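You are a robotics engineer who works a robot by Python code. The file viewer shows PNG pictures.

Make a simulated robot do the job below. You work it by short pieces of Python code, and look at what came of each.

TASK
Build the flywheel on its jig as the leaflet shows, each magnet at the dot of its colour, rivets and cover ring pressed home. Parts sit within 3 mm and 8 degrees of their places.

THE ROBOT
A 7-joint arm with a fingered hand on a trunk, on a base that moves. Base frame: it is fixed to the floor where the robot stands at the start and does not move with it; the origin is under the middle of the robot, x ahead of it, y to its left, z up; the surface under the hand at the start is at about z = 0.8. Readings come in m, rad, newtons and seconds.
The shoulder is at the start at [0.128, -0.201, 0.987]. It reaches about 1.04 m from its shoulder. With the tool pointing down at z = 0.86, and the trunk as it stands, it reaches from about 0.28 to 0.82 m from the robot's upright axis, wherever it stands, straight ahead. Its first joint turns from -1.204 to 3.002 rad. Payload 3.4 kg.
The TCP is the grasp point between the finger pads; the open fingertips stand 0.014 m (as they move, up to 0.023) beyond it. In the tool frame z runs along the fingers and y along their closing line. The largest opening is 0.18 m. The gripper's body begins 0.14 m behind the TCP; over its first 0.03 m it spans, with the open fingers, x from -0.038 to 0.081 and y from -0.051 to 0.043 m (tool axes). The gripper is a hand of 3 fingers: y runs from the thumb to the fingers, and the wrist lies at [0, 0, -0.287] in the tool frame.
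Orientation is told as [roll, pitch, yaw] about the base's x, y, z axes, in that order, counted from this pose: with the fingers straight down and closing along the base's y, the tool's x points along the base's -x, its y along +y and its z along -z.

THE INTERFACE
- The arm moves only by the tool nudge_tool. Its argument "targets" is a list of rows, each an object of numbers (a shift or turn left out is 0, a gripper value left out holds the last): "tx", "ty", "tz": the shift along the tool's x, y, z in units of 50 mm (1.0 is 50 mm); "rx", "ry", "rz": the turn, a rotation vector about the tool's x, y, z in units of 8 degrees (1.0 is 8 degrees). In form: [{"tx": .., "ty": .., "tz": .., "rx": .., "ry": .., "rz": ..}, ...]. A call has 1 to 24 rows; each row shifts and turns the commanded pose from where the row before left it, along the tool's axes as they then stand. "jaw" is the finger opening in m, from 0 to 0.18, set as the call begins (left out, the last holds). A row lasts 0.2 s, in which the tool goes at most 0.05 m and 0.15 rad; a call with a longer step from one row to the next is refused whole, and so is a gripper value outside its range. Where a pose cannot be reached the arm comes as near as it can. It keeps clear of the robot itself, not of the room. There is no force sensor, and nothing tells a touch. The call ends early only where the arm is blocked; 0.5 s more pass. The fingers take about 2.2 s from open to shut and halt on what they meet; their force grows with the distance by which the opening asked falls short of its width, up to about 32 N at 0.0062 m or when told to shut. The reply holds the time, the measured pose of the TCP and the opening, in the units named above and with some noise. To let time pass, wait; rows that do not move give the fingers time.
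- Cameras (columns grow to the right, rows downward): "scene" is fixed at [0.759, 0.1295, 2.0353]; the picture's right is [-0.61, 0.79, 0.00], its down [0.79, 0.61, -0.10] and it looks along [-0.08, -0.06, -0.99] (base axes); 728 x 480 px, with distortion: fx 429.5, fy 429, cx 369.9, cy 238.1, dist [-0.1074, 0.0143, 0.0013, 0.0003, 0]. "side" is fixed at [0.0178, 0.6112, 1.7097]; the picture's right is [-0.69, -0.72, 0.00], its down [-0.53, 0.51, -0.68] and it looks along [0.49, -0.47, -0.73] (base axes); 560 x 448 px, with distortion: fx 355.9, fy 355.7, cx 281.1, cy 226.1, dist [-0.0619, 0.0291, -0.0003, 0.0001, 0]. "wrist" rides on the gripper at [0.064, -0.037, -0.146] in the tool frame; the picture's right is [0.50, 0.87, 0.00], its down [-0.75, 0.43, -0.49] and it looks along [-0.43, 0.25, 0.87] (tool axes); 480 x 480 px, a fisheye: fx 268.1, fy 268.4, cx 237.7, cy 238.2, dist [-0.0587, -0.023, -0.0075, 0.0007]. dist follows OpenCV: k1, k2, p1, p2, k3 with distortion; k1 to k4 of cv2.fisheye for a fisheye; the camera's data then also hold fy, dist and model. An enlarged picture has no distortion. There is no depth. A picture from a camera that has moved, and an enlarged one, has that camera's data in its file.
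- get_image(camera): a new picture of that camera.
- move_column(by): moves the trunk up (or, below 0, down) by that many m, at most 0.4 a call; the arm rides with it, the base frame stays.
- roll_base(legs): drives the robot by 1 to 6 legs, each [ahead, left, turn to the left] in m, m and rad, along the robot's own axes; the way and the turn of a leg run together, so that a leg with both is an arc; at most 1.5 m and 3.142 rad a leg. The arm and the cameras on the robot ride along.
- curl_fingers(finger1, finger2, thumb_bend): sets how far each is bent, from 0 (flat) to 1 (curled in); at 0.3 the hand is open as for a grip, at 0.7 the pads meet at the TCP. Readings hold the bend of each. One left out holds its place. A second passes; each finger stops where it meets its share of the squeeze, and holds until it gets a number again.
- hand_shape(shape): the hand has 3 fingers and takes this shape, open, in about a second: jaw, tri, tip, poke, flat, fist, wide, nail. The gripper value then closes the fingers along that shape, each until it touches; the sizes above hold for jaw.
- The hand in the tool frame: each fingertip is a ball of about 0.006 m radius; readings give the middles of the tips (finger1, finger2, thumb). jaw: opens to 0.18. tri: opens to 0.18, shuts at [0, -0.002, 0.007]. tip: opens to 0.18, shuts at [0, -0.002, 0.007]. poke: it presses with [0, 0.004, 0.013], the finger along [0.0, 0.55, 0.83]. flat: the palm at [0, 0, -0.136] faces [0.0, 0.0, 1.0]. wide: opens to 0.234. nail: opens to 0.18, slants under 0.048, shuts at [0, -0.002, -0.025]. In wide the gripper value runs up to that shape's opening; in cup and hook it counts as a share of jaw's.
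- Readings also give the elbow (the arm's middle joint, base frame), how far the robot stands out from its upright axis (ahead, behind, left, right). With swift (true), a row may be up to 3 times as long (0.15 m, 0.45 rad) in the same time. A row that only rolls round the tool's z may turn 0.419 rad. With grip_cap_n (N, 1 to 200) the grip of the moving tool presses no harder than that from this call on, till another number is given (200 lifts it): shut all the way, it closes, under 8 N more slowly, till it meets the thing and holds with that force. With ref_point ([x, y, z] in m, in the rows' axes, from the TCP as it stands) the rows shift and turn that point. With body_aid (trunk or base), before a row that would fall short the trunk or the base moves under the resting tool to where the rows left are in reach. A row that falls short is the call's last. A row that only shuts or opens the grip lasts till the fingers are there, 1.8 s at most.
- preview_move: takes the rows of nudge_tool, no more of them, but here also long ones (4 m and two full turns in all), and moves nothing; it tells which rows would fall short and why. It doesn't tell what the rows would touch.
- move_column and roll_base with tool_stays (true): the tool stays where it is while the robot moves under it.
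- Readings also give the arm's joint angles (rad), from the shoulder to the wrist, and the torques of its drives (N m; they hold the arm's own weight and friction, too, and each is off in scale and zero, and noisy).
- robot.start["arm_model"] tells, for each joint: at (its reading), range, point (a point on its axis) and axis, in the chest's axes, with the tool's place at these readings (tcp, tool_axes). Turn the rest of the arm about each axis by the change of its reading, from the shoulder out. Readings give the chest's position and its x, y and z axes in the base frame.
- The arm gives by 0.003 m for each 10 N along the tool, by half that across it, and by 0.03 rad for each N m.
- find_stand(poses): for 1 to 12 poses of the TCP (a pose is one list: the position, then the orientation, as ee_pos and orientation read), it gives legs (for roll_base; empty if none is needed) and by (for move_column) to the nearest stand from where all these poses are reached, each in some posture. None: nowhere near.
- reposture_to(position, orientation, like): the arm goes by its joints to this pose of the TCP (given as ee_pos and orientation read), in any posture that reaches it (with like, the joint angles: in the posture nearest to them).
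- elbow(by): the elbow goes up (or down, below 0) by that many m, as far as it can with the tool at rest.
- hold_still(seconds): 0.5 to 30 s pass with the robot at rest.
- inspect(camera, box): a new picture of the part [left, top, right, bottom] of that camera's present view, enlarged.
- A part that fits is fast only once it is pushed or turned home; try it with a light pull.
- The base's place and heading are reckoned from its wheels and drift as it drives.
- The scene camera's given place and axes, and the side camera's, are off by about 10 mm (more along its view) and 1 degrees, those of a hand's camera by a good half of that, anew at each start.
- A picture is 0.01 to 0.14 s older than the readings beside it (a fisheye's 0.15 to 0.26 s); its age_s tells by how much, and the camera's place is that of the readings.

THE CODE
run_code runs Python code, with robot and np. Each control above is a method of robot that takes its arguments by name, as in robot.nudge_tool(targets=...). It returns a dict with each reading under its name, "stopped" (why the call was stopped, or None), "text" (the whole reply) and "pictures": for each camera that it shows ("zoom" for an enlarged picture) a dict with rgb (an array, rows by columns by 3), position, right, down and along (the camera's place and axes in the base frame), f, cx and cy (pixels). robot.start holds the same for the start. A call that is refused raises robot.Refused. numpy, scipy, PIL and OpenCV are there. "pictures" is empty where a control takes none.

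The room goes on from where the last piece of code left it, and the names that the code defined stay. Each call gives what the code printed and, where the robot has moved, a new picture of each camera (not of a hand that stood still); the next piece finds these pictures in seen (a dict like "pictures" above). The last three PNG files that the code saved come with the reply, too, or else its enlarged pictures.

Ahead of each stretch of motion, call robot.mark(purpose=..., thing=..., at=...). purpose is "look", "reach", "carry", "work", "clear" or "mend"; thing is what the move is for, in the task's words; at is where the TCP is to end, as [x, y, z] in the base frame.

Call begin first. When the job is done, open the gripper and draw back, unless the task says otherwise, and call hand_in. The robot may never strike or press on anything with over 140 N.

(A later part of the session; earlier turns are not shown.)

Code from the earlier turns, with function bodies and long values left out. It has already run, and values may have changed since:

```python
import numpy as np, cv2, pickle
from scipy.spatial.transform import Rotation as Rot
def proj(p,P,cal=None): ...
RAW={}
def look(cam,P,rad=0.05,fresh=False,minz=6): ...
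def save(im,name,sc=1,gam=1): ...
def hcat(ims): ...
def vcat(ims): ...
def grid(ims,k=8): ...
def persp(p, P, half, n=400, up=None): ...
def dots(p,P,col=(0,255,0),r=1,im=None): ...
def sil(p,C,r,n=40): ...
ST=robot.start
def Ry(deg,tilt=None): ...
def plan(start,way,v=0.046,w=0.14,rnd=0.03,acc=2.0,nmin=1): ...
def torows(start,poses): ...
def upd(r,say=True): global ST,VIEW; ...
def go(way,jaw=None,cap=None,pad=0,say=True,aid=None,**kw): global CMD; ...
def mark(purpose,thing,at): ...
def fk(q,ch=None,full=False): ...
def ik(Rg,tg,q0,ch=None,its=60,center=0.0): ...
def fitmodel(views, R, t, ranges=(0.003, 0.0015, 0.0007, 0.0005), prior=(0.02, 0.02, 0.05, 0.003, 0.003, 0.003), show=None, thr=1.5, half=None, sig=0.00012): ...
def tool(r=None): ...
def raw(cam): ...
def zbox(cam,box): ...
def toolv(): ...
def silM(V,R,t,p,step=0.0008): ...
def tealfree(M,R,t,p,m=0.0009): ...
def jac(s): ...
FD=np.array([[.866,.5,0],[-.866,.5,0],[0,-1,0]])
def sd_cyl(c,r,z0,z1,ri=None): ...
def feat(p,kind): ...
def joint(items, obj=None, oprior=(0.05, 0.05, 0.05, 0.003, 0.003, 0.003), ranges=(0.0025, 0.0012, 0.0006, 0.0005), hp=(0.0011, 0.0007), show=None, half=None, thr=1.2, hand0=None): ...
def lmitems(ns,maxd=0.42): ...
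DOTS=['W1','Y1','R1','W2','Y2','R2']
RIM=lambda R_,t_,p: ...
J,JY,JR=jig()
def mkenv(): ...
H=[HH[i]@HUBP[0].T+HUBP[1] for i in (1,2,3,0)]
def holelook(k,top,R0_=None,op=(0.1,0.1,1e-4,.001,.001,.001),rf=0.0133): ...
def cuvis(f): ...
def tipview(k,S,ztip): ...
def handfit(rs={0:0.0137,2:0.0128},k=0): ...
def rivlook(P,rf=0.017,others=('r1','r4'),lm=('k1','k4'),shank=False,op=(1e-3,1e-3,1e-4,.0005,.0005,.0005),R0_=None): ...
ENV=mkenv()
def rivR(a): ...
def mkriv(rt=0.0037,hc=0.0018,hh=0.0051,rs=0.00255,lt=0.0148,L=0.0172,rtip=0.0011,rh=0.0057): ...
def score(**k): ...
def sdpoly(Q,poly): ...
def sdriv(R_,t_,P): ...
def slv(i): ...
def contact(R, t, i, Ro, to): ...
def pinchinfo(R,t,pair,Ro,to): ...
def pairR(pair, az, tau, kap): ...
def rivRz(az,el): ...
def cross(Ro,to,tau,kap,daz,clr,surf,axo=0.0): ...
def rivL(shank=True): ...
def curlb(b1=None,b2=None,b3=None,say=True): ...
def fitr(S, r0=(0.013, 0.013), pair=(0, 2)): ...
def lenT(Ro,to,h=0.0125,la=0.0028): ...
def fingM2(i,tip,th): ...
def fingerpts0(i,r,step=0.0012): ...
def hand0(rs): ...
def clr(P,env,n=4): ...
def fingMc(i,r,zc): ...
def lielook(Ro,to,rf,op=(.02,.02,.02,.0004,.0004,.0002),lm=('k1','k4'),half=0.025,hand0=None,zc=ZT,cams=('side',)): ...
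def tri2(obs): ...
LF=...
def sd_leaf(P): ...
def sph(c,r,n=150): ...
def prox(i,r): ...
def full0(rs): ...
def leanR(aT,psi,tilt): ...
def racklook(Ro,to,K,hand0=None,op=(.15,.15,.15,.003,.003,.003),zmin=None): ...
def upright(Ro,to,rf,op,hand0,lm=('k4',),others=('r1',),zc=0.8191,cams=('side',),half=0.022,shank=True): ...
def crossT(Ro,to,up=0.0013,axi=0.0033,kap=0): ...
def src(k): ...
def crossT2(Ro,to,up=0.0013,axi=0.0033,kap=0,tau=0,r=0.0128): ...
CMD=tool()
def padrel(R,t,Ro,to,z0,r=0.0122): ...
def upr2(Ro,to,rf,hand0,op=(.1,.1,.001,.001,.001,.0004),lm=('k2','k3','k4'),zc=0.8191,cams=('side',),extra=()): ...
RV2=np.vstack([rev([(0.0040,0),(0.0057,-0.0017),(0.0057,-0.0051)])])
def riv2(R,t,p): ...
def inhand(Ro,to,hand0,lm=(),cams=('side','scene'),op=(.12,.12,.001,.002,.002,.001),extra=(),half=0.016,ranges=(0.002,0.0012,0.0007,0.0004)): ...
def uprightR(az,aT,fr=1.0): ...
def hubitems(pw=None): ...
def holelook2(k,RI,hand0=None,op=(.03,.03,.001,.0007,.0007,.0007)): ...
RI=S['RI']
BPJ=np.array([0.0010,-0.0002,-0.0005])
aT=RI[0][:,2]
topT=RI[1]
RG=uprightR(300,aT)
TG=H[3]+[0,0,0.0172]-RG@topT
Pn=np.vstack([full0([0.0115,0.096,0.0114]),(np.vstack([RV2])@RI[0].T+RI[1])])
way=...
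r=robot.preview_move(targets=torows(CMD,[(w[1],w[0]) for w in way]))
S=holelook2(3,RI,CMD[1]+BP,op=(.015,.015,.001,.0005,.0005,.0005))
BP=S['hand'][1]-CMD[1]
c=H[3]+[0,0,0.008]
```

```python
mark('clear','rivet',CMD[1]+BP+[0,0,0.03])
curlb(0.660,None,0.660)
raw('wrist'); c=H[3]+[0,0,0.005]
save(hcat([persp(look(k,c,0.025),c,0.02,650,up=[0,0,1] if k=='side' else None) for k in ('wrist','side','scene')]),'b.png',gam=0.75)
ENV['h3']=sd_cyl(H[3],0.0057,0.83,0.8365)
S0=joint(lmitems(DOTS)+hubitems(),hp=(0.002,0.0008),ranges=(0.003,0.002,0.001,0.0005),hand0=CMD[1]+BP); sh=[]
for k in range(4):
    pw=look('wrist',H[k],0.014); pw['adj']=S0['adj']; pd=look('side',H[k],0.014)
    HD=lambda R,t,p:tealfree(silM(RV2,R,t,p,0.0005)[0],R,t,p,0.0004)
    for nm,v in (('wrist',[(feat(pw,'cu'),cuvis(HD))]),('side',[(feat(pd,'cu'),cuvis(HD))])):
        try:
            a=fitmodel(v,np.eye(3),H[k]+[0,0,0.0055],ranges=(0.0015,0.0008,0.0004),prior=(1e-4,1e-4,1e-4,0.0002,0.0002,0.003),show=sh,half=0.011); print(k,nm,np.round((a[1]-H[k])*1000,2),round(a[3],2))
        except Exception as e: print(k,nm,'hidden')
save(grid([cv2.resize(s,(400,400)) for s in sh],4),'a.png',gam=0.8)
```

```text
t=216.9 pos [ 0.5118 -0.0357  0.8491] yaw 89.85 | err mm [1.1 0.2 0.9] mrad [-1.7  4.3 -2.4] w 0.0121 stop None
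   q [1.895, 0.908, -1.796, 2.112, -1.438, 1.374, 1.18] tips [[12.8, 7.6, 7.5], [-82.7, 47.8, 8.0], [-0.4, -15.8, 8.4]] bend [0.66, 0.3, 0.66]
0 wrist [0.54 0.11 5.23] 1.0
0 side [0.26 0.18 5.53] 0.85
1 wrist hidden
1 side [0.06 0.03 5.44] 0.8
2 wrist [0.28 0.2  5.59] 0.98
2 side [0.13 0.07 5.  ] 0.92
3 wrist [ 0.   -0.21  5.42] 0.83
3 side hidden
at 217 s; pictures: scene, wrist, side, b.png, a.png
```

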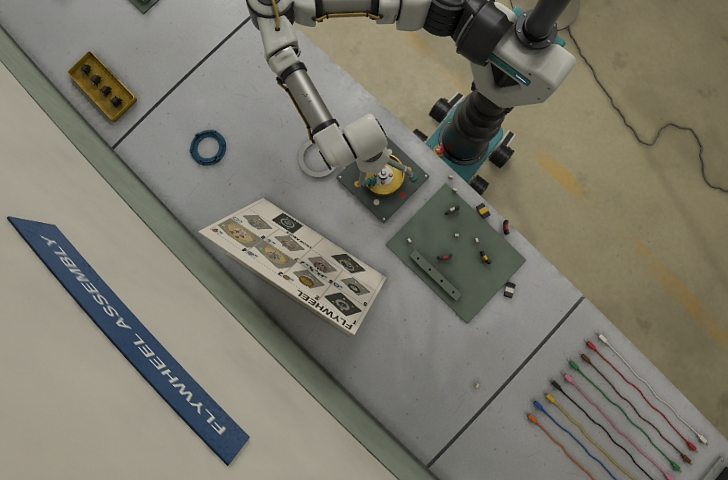

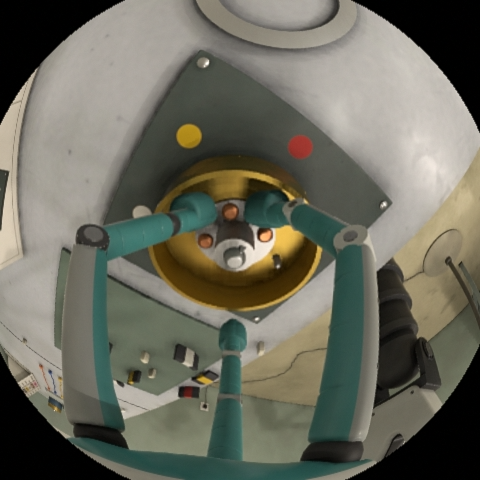

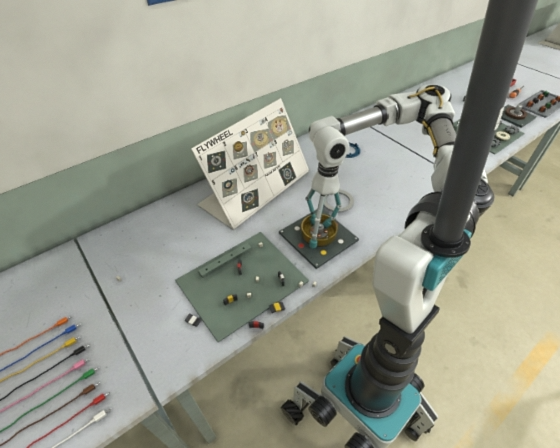

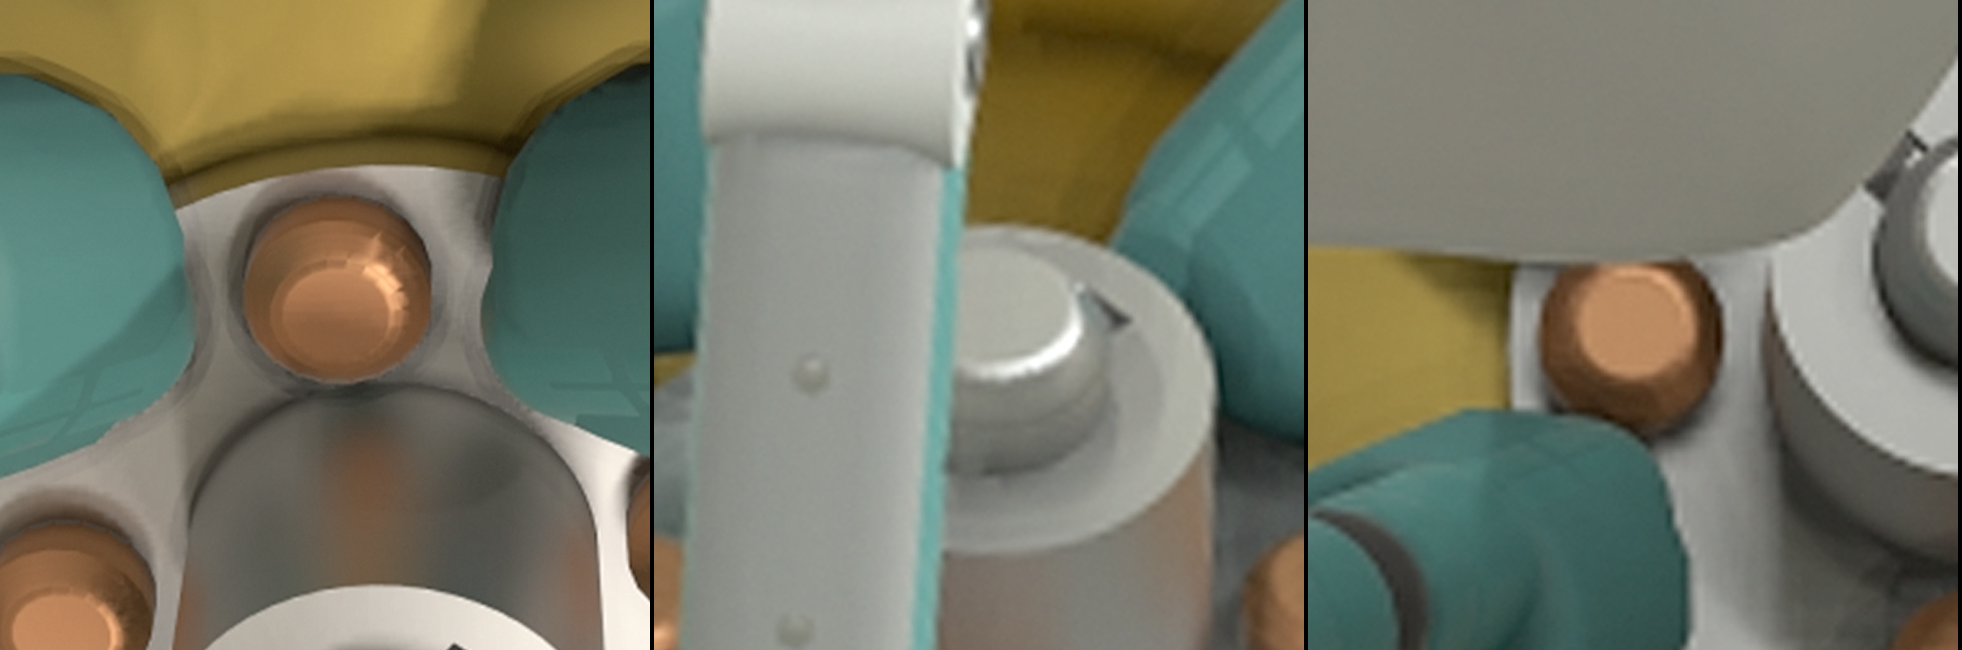

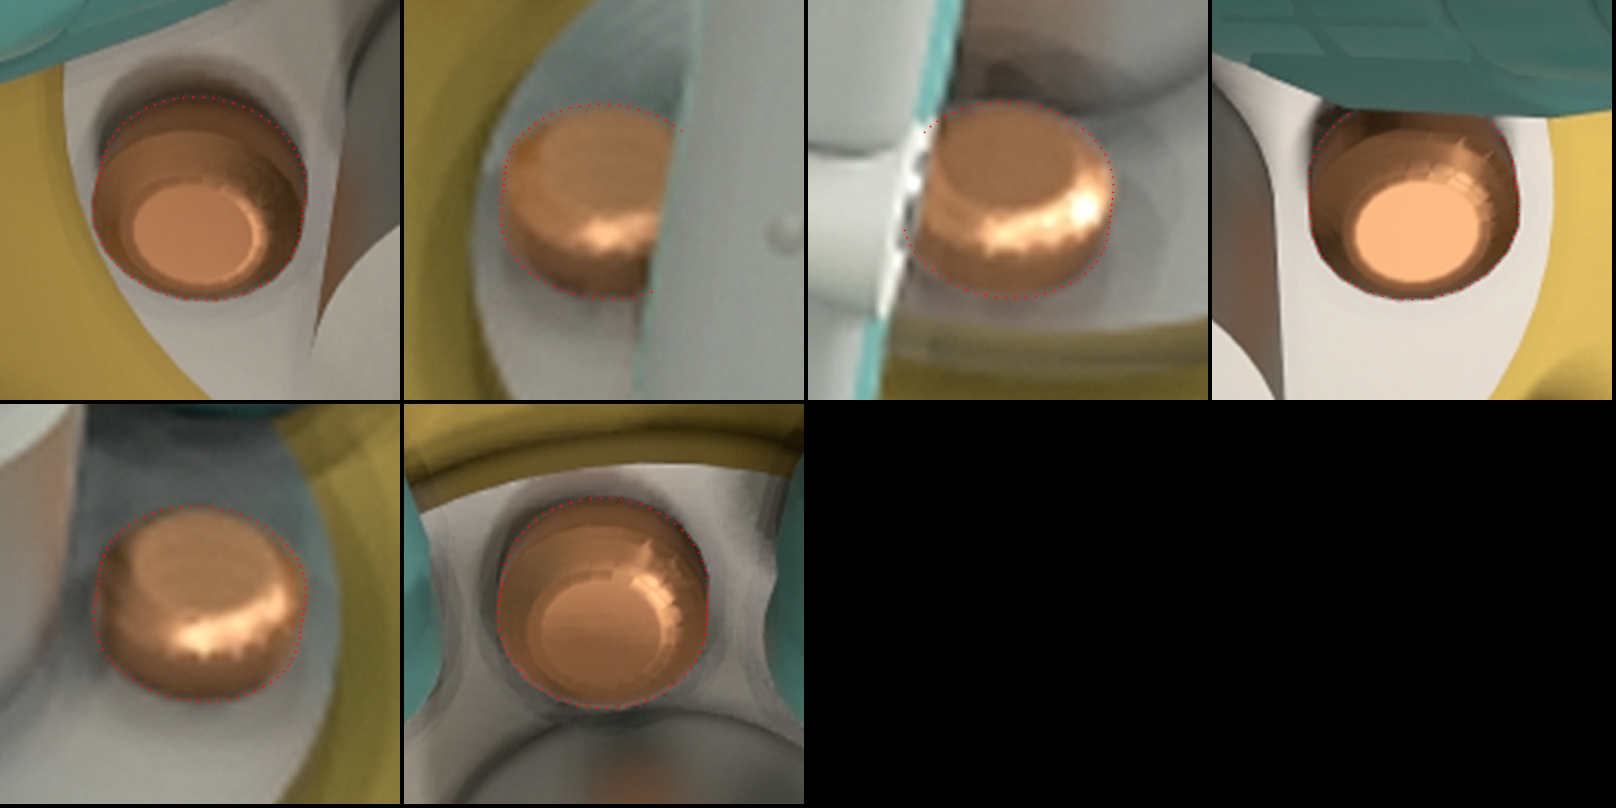

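```python
print(LF)
def leafview(cam,n=1900,u0=0,u1=1,v0=0,v1=1):
    o=LF[3]; U=(LF[1]-LF[0]); V=LF[0]-LF[3]
    W=np.linalg.norm(U)*(u1-u0); Hh=np.linalg.norm(V)*(v1-v0); m=int(n*Hh/W)
    u=np.linspace(u0,u1,n)[None,:,None]; v=np.linspace(v0,v1,m)[:,None,None]; P=o+u*U+v*V
    uv=proj(raw(cam),P.reshape(-1,3)[::997]); lo=uv.min(0)-3; hi=uv.max(0)+3
    p=zbox(cam,[lo[0],lo[1],hi[0],hi[1]]); q=proj(p,P).astype(np.float32)
    return cv2.remap(p['rgb'],q[...,0],q[...,1],cv2.INTER_CUBIC)
save(vcat([hcat([leafview('side',950,u,u+0.52,v,v+0.52) for u in (-0.02,0.5)]) for v in (-0.02,0.5)]),'a.png')
```

```text
[[ 0.7184  0.1579  0.7991]
 [ 0.753  -0.252   0.8   ]
 [ 0.9087 -0.2411  1.0677]
 [ 0.8671  0.1789  1.0705]]
at 217 s; pictures: a.png
```

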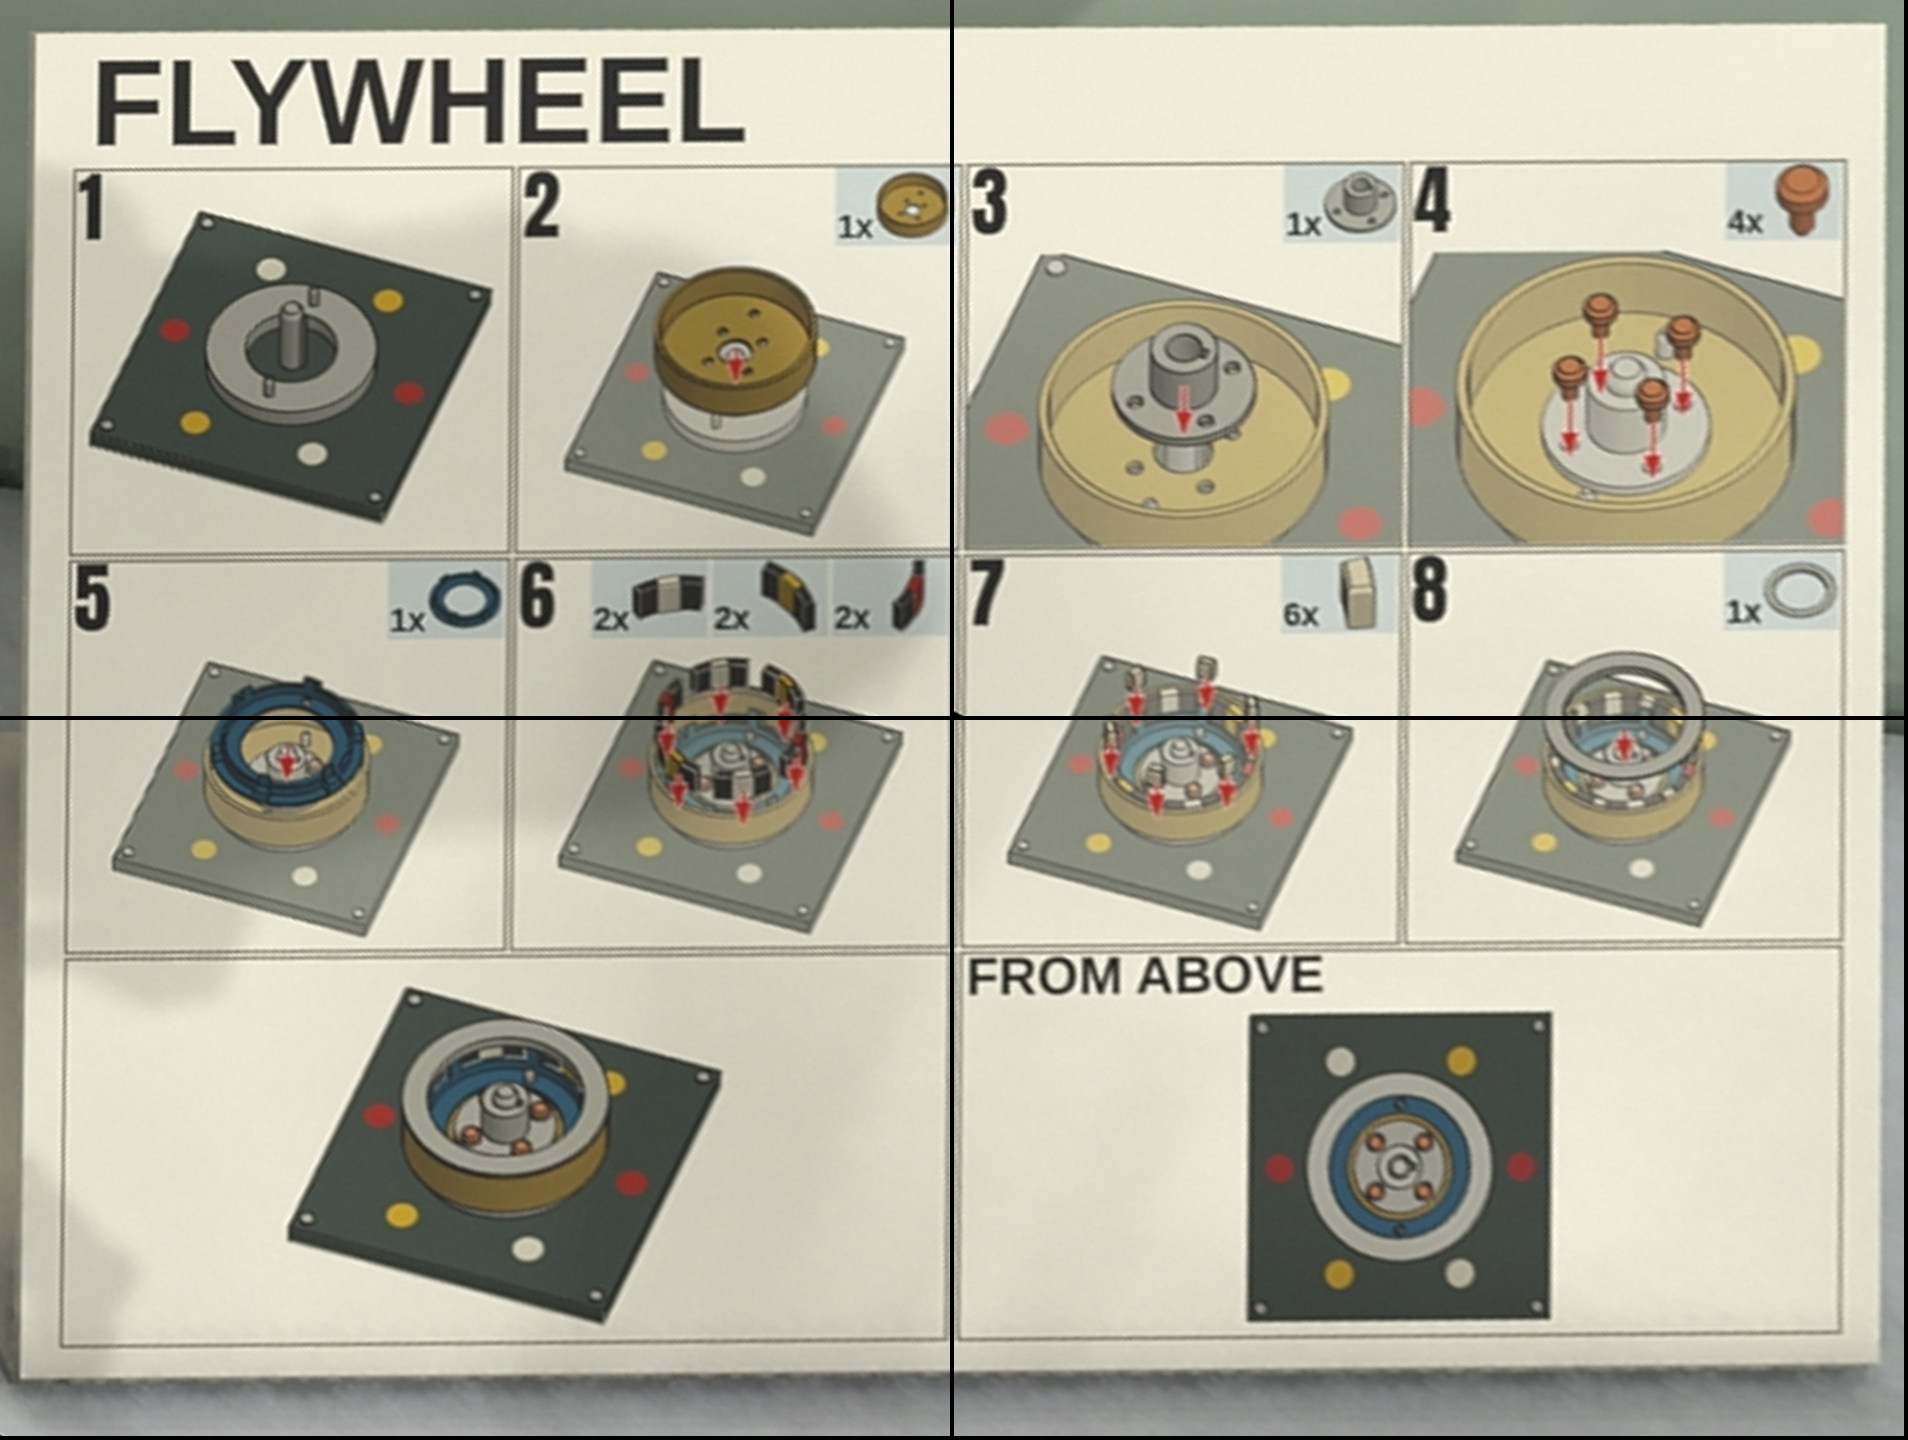

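```python
mark('work','rivet',H[3]+[0,0,0.018])
go([(CMD[1]+[0.001,-0.002,0.040],CMD[0],0.8)])
r=upd(robot.hand_shape(shape='poke')); print(r['text'])
raw('wrist'); R,t=toolv()
save(hcat([persp(look('side',t+[0,0,0.06],0.15),t+[0,0,0.05],0.13,900,up=[0,0,1]),cv2.resize(RAW['wrist']['rgb'],(900,900),interpolation=cv2.INTER_CUBIC)]),'a.png')
```

```text
t=218.1 pos [ 0.5123 -0.0365  0.8882] yaw 89.85 | err mm [0.6 1.4 0. ] mrad [-1.7  4.3 -2.4] w 0.012 stop None
   q [1.948, 0.916, -1.745, 2.107, -1.363, 1.438, 1.171] tips [[12.8, 7.6, 7.5], [-82.7, 47.8, 8.0], [0.1, -15.4, 6.9]] bend [0.66, 0.3, 0.66]
t=219.7 pos [ 0.5124 -0.0365  0.8884] yaw 89.85 | err mm [0.7 1.4 0.2] mrad [-1.7  4.3 -2.4] w 0.0 stop None
   q [1.948, 0.915, -1.745, 2.105, -1.363, 1.44, 1.169] tips [[11.7, 7.0, -41.0], [-12.3, 6.4, -40.2], [-0.4, 5.9, 6.9]] bend [0.74, 0.74, 0.7]
clock: 219.7
ee_pos: [0.5124, -0.0365, 0.8884]
orientation: [0.042, -0.1, 1.566]
gripper_width: 0.0
shape: poke
bend: [0.74, 0.74, 0.7]
fingertips: [[0.0117, 0.007, -0.041], [-0.0123, 0.0064, -0.0402], [-0.0004, 0.0059, 0.0069]]
joint angles: [1.948, 0.915, -1.745, 2.105, -1.363, 1.44, 1.169]
joint torques: [17.63, -2.67, 9.23, -0.45, 0.78, 0.1, 0.17]
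elbow: [0.4163, -0.4011, 1.1918]
trunk travel left (down, up): [-0.239, 0.303]
robot x, y, heading: [0.096, 0.0862, 0.003]
stands out: [0.535, 0.264, 0.26, 0.564]
chest position: [0.1438, 0.0801, 1.1341]
chest axes: [[0.9903, 0.002, -0.1391], [-0.0015, 1.0, 0.0043], [0.1391, -0.0041, 0.9903]]
at 220 s; pictures: scene, wrist, side, a.png
```

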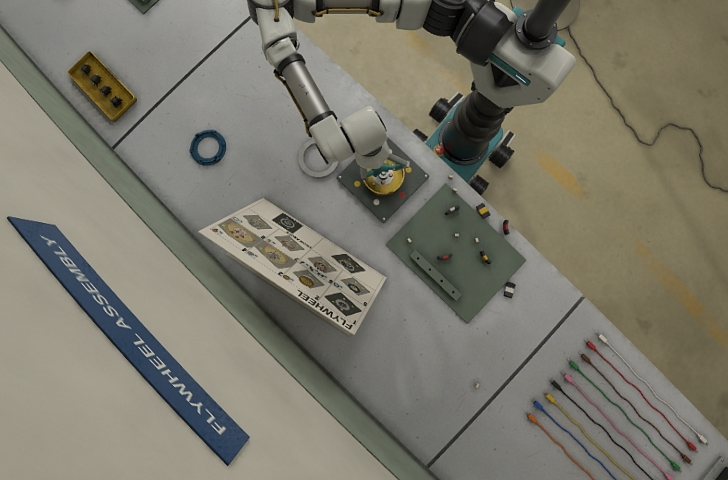

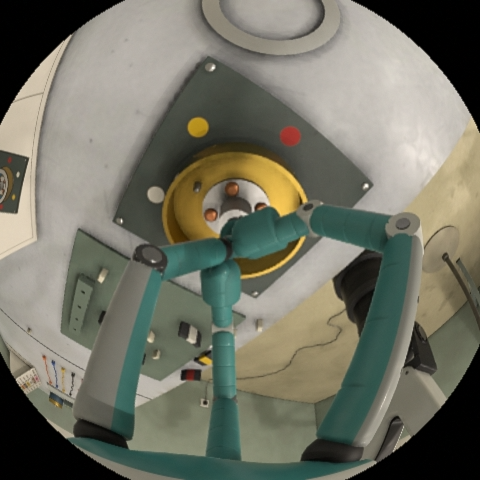

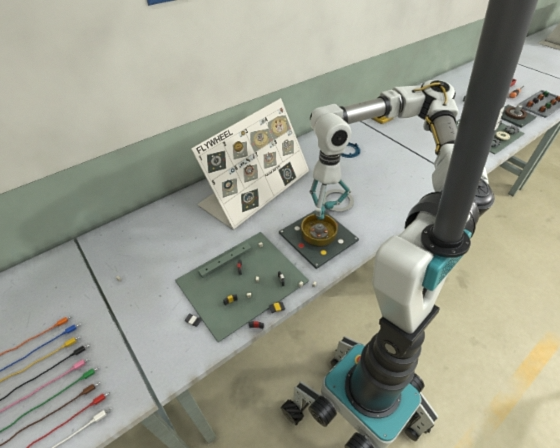

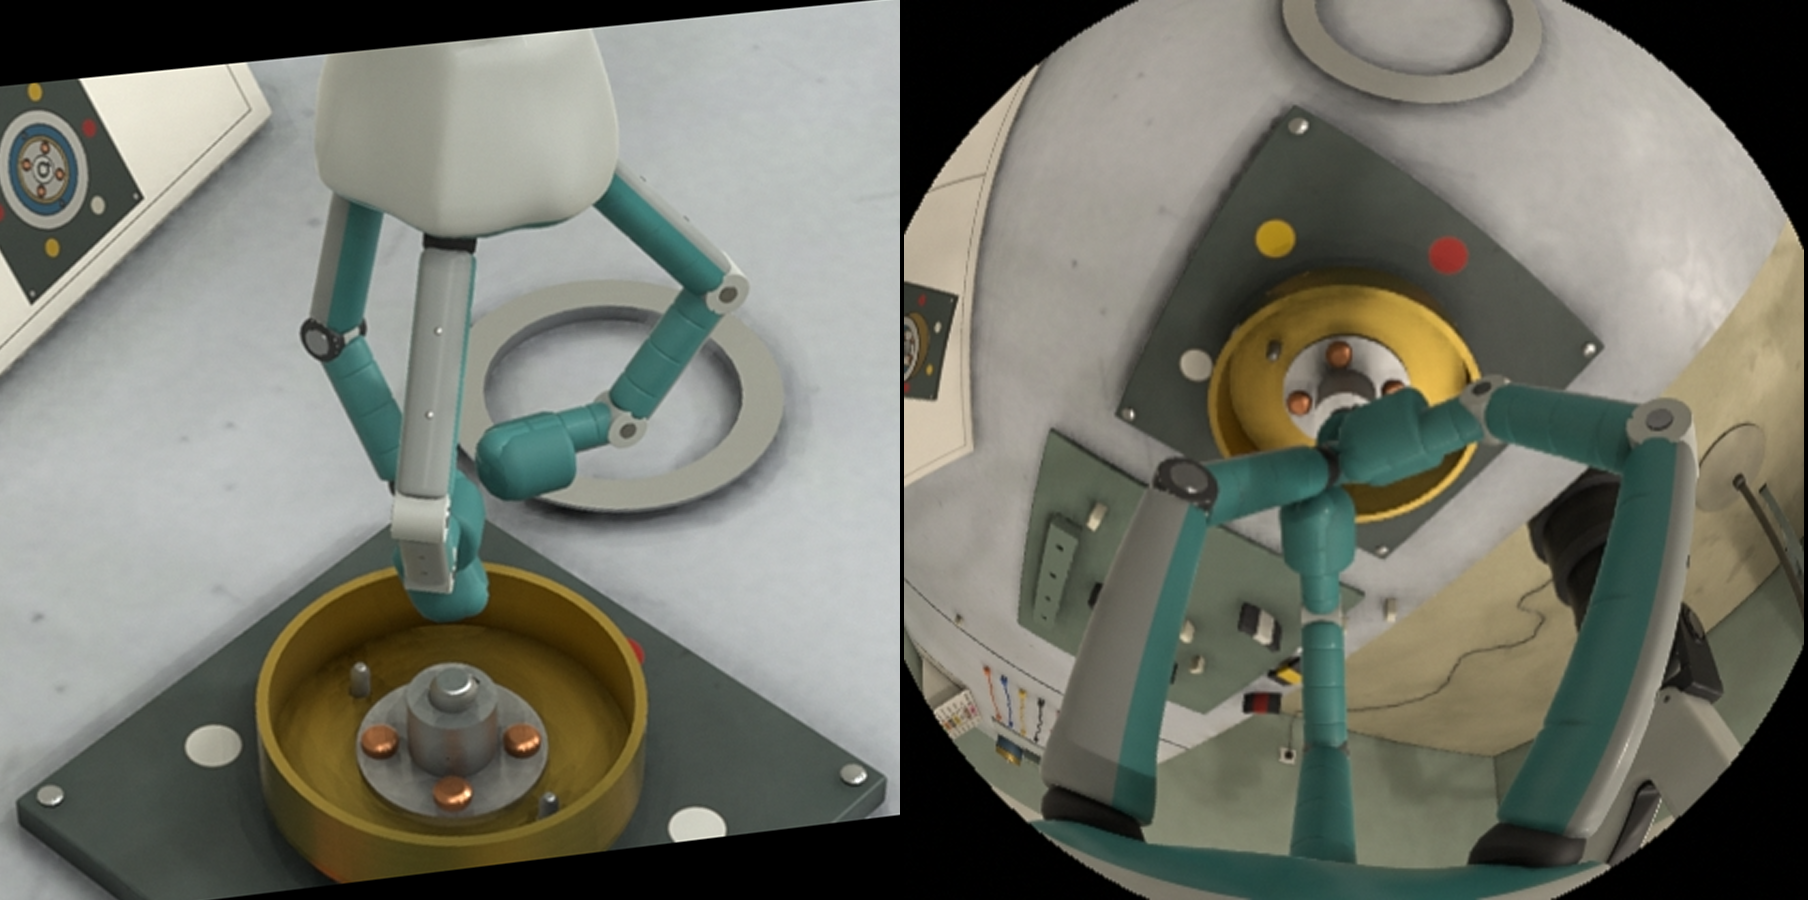

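```python
PT=np.array([0,0.0059,0.007]); PD=np.array([0,-0.55,-0.835])
def caps(a,b,r,n=12): return np.vstack([sph(np.array(a)+(np.array(b)-np.array(a))*s,r,80) for s in np.linspace(0,1,n)])
POKE=np.vstack([caps(PT,PT+PD*0.033,0.006),caps(PT+PD*0.004+[0,0.0012,-0.0008],PT+PD*0.016+[0,0.0012,-0.0008],0.006,4),caps(PT+PD*0.033,PT+PD*0.078,0.009)]+[caps(FD[i]*0.013+[0,0,-0.0405],FD[i]*0.05+[0,0,-0.043],0.009) for i in (0,1)]+[caps(FD[i]*0.05+[0,0,-0.043],FD[i]*0.083+[0,0,-0.075],0.011) for i in (0,1)])
EC={k:ENV[k] for k in ('boss','spindle','wall','flange','pin0','pin1')}
def pokeR(yaw,tilt): return Ry(yaw)@Rot.from_rotvec([np.radians(tilt),0,0]).as_matrix()
PP=[np.array([*(H[k][:2]+(H[k][:2]-J[:2])/0.0215*0.0012),0.8364+0.006]) for k in range(4)]
for yaw in (60,90,120):
    for tilt in (20,26):
        Rk=pokeR(yaw,tilt); print(yaw,tilt,np.round(Rk@PD,2),[clr(POKE@Rk.T+PP[k]-Rk@PT,EC,1)[0] for k in range(4)],[np.round(ik(Rk,PP[k]-Rk@PT,ST['joint angles'],center=0.05)[2].min(),2) for k in range(4)])
```

```text
60 20 [ 0.2  -0.12  0.97] [(3.5, 'boss'), (1.0, 'boss'), (2.3, 'boss'), (2.7, 'boss')] [np.float64(0.26), np.float64(0.19), np.float64(0.13), np.float64(0.21)]
60 26 [ 0.11 -0.06  0.99] [(3.4, 'boss'), (2.2, 'boss'), (2.6, 'boss'), (2.3, 'boss')] [np.float64(0.22), np.float64(0.15), np.float64(0.09), np.float64(0.16)]
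90 20 [ 0.23 -0.    0.97] [(3.3, 'boss'), (2.1, 'boss'), (0.9, 'boss'), (2.9, 'boss')] [np.float64(0.16), np.float64(0.08), np.float64(0.04), np.float64(0.12)]
90 26 [ 0.13 -0.    0.99] [(3.0, 'boss'), (2.7, 'boss'), (2.0, 'boss'), (2.6, 'boss')] [np.float64(0.08), np.float64(0.0), np.float64(0.0), np.float64(0.03)]
120 20 [0.2  0.12 0.97] [(3.2, 'boss'), (3.2, 'boss'), (0.5, 'boss'), (3.1, 'boss')] [np.float64(0.16), np.float64(0.07), np.float64(0.04), np.float64(0.13)]
120 26 [0.11 0.06 0.99] [(2.8, 'boss'), (3.3, 'boss'), (1.5, 'boss'), (3.1, 'boss')] [np.float64(0.07), np.float64(0.0), np.float64(0.0), np.float64(0.05)]
at 220 s; pictures: none, as the robot has not moved
```

```python
RP=pokeR(55,27); BP=np.array([0.0007,0.0003,-0.0006])
TPk=[PP[k]-RP@PT for k in range(4)]
print([clr(POKE@RP.T+TPk[k],EC,1)[0] for k in range(4)])
way=[(TPk[3]-BP+[0,0,0.026],RP),(TPk[3]-BP+[0,0,0.003],RP,0.4)]
print(min((clr(POKE@Rk.T+tk+BP,EC,1)[0],i) for i,(Rk,tk) in enumerate(plan(CMD,way,rnd=0.006))))
r=robot.preview_move(targets=torows(CMD,[(w[1],w[0]) for w in way]+[(RP,TPk[k]-BP+RP[:,2]*0.012) for k in (3,2,1,0)])); print(r['text'][:200]); assert 'every row' in r['text']
mark('work','rivet',TPk[3])
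go(way,rnd=0.006,pad=3)
def force(st0,pt):
    q=np.array(ST['joint angles']); R_,t_,P_,A_=fk(q,full=True); p=t_+R_@pt
    Jm=np.cross(A_,p-P_); d=np.array(ST['joint torques'])-np.array(st0['joint torques'])
    return -np.linalg.lstsq(Jm[:6],d[:6],rcond=None)[0],np.round(d,1)
ST0=dict(ST)
raw('wrist'); S=joint(lmitems(DOTS),hp=(0.002,0.0008),ranges=(0.004,0.002,0.001,0.0005),hand0=CMD[1]+BP); R,t=S['hand']; print(S['fit'],t-CMD[1],(t+R@PT-PP[3])*1000)
c=PP[3]; ims=[]
for k in ('wrist','side','scene'):
    p=look(k,c,0.035); p['adj']=S['adj'] if k=='wrist' else None; q=persp(p,c,0.028,650,up=[0,0,1] if k=='side' else None); ims.append(dots(q,sil(q,t+R@PT,0.006),(255,0,0)))
save(hcat(ims),'a.png',gam=0.8)
```

```text
[(3.4, 'boss'), (2.4, 'boss'), (2.7, 'boss'), (2.3, 'boss')]
((2.3, 'boss'), 8)
every row is in reach
fingertips at the last pose, as now bent (base frame): [[0.496, -0.009, 0.875], [0.511, 0.01, 0.875], [0.522, -0.013, 0.832]]
t=222.2 pos [ 0.5159 -0.0412  0.8554] yaw 55.20 | err mm [0.5 1.3 0.5] mrad [-1.5  1.3  3.1] w 0.0 stop None
   q [2.033, 0.546, -1.88, 2.34, -1.792, 1.627, 2.382] tips [[13.0, 8.4, -46.6], [-13.7, 9.3, -45.9], [0.1, 0.7, 7.5]] bend [0.74, 0.74, 0.7]
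[(24, 0.04), (30, 0.05), (17, 0.09), (30, 0.06)] [ 0.0013 -0.0001 -0.0001] [ 0.5663 -0.4105  3.5506]
at 222 s; pictures: scene, wrist, side, a.png
```

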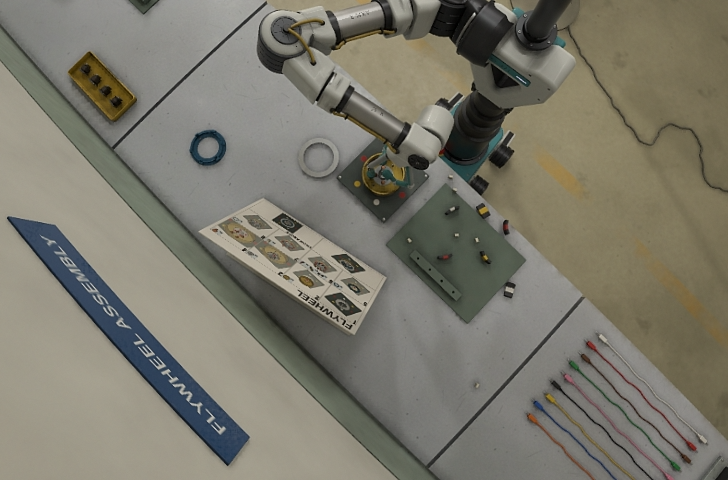

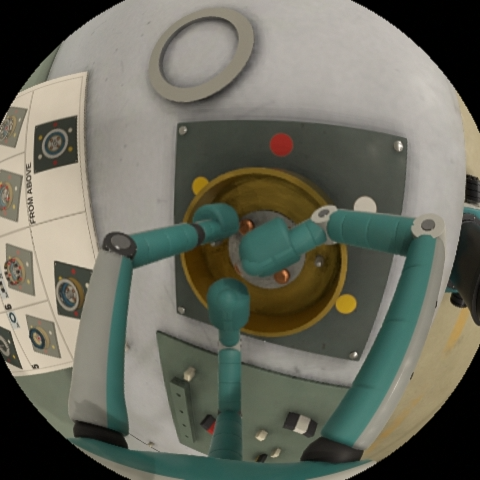

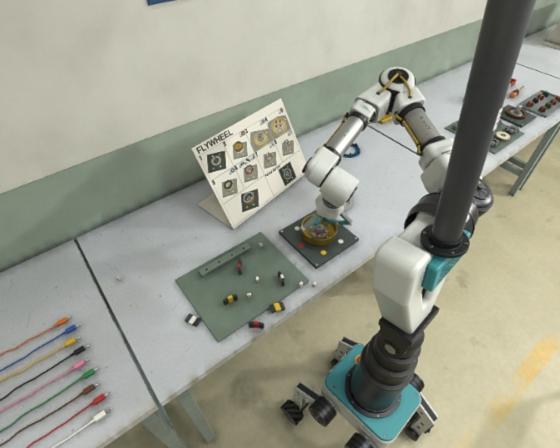

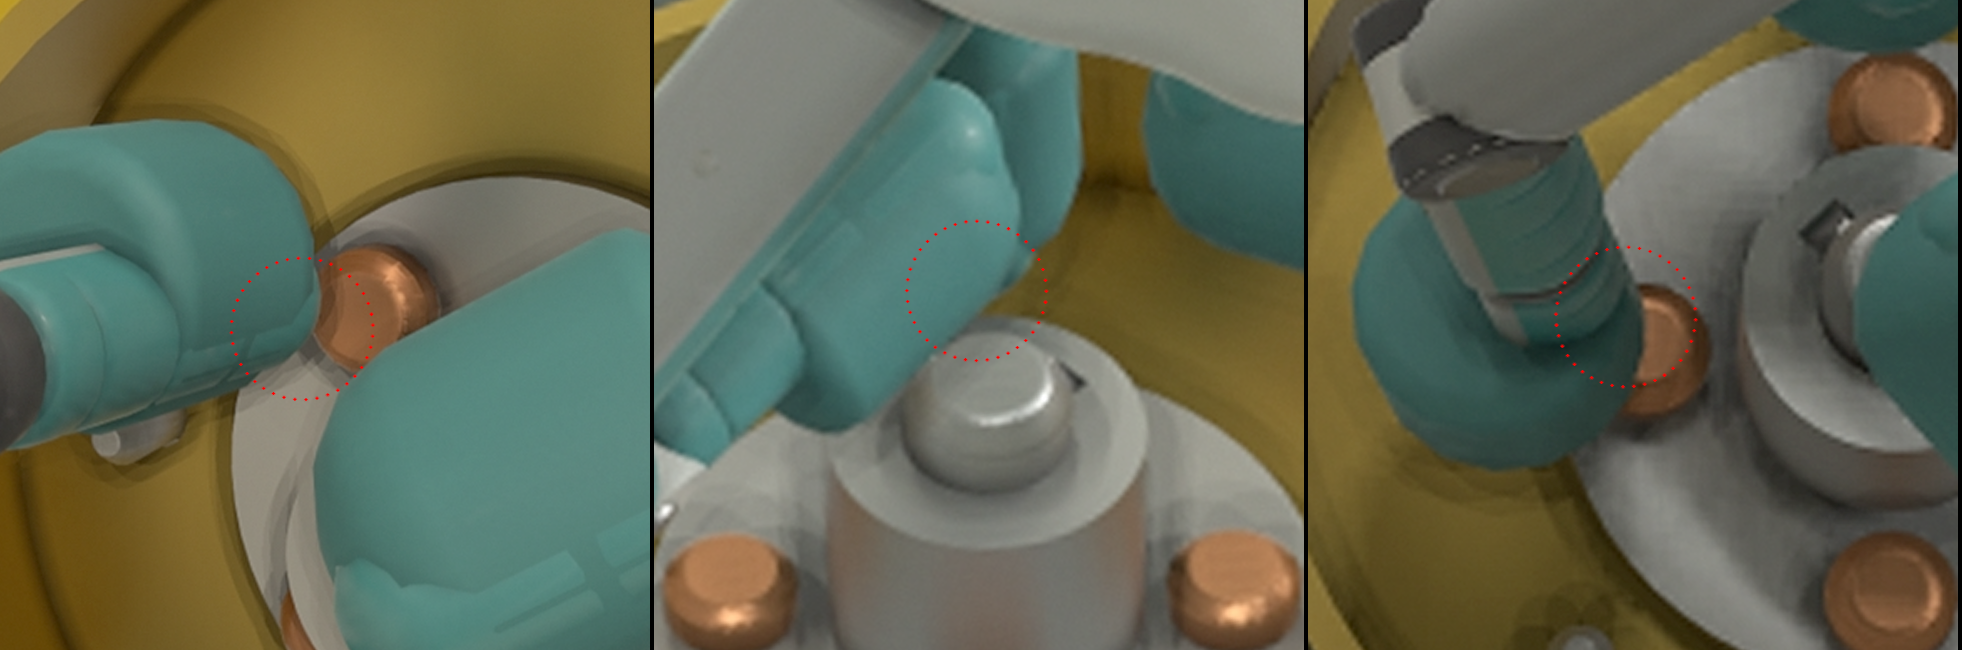

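```python
PT=np.array([0,0.0007,0.0077]); BP=t-CMD[1]
TPk=[PP[k]-RP@PT for k in range(4)]; print((TPk[3]-t)*1000)
def over(F,R=RP,soft=0.0):
    f=R.T@np.array([0,0,-F]); return R@(f*[0.00015,0.00015,0.0003])+[0,0,-soft]
go([(TPk[3]-BP+[0,0,0.0025],RP,0.15)],pad=2); ST0=dict(ST)
raw('wrist'); S=joint(lmitems(DOTS),hp=(0.002,0.0008),ranges=(0.003,0.002,0.001,0.0005),hand0=CMD[1]+BP); R,t=S['hand']; e=t+R@PT-PP[3]; print(S['fit'],e*1000)
assert np.hypot(e[0],e[1])<0.0016
go([(TPk[3]-BP,RP,0.1),(TPk[3]-BP+over(15,soft=0.001),RP,0.1)],rnd=0.001,pad=3)
print(force(ST0,PT))
raw('wrist'); c=PP[3]
save(hcat([persp(look(k,c,0.035),c,0.028,650,up=[0,0,1] if k=='side' else None) for k in ('wrist','side','scene')]),'a.png',gam=0.8)
```

```text
[-4.6407  3.2476 -5.2844]
t=222.9 pos [ 0.5102 -0.0389  0.8535] yaw 55.20 | err mm [-0.5  0.3  1.4] mrad [-1.5  1.3  3.1] w 0.0 stop None
   q [2.025, 0.529, -1.878, 2.347, -1.792, 1.632, 2.409] tips [[13.0, 8.4, -46.6], [-13.7, 9.3, -45.9], [0.1, 0.7, 7.5]] bend [0.74, 0.74, 0.7]
[(22, 0.03), (30, 0.07), (20, 0.09), (30, 0.05)] [ 0.9778 -0.9574  2.8444]
t=224.1 pos [ 0.5113 -0.0386  0.8473] yaw 55.08 | err mm [-0.2  1.2  2.7] mrad [-1.3 -0.1  1.1] w 0.0 stop None
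   q [2.012, 0.525, -1.885, 2.346, -1.81, 1.63, 2.414] tips [[13.0, 8.4, -46.6], [-13.7, 9.3, -45.9], [0.1, -1.5, 7.9]] bend [0.74, 0.74, 0.7]
(array([-0.24  , -0.107 ,  5.4109]), array([-1.8,  0. , -1.2,  0.1,  0.2, -0.7, -0.1]))
at 224 s; pictures: scene, wrist, side, a.png
```

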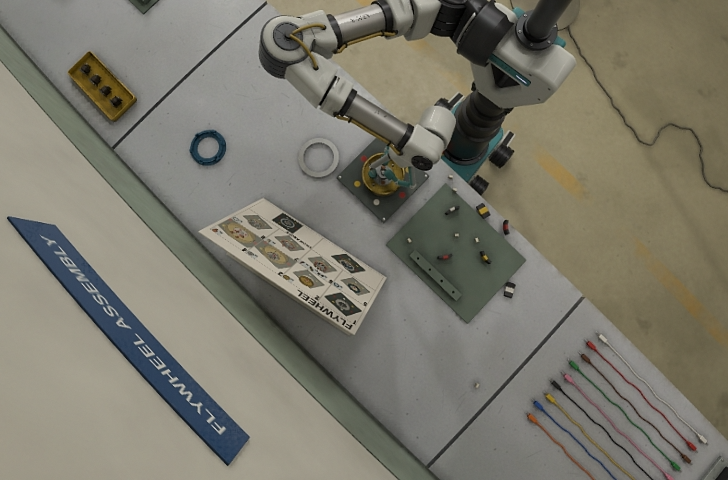

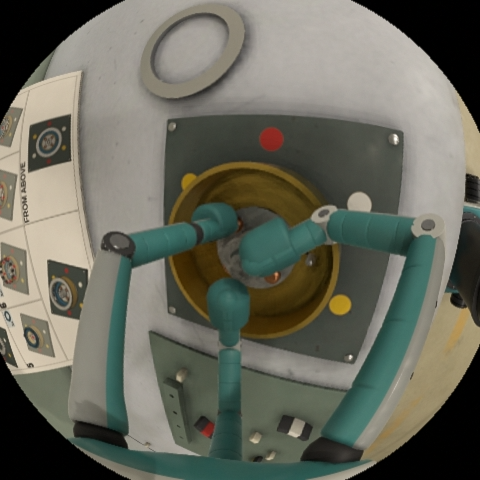

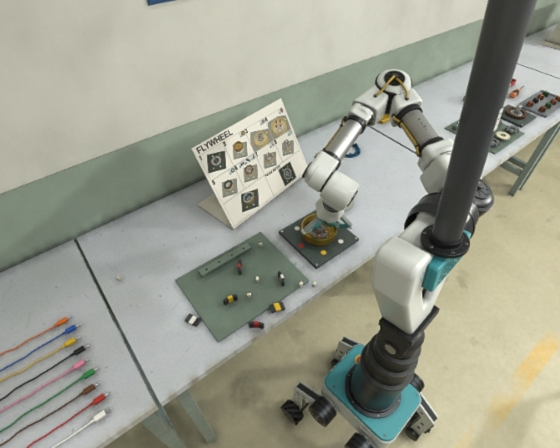

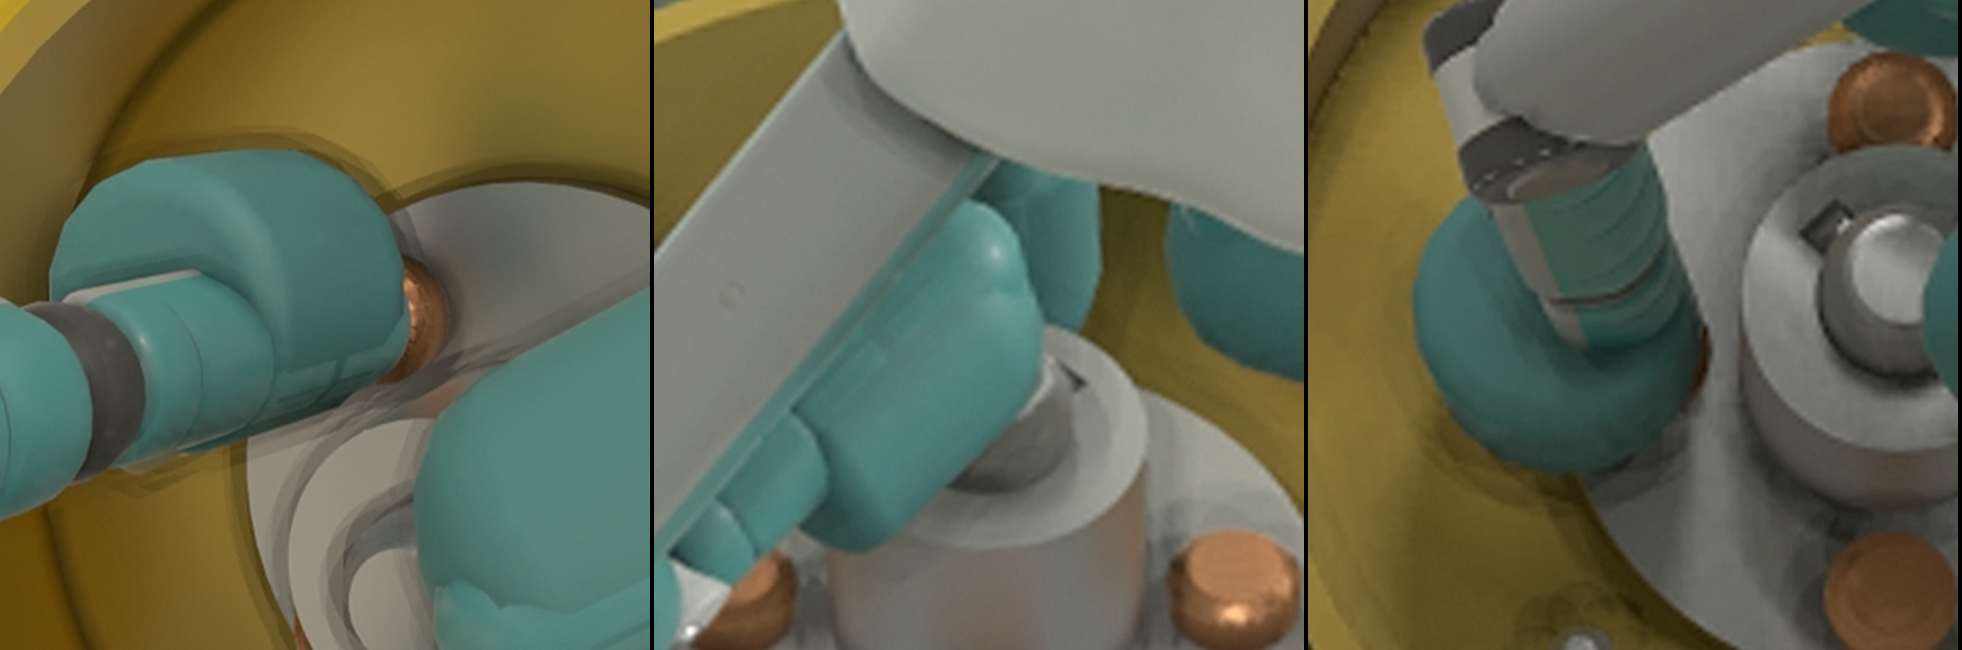

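```python
P0=CMD[1].copy()
go([(P0+RP@[0,0.0012,0.0100],RP,0.1)],pad=3)
print(force(ST0,PT), RP.T@(tool()[1]-CMD[1])*1000)
raw('wrist'); c=PP[3]
save(hcat([persp(look(k,c,0.035),c,0.028,650,up=[0,0,1] if k=='side' else None) for k in ('wrist','side','scene')]),'a.png',gam=0.8)
```

```text
t=225.6 pos [ 0.5128 -0.0399  0.8457] yaw 55.09 | err mm [-1.5  1.9 10.6] mrad [-1.1 -5.   2.1] w 0.0 stop None
   q [2.005, 0.531, -1.89, 2.34, -1.826, 1.628, 2.407] tips [[13.0, 8.4, -46.6], [-13.7, 9.3, -45.9], [0.5, -0.4, 7.9]] bend [0.74, 0.74, 0.7]
(array([-2.6606,  1.2992, 27.5065]), array([-9. ,  0.7, -6.6,  0.5,  0. , -2.8, -0.1])) [ -0.6451  -2.728  -10.4617]
at 226 s; pictures: scene, wrist, side, a.png
```

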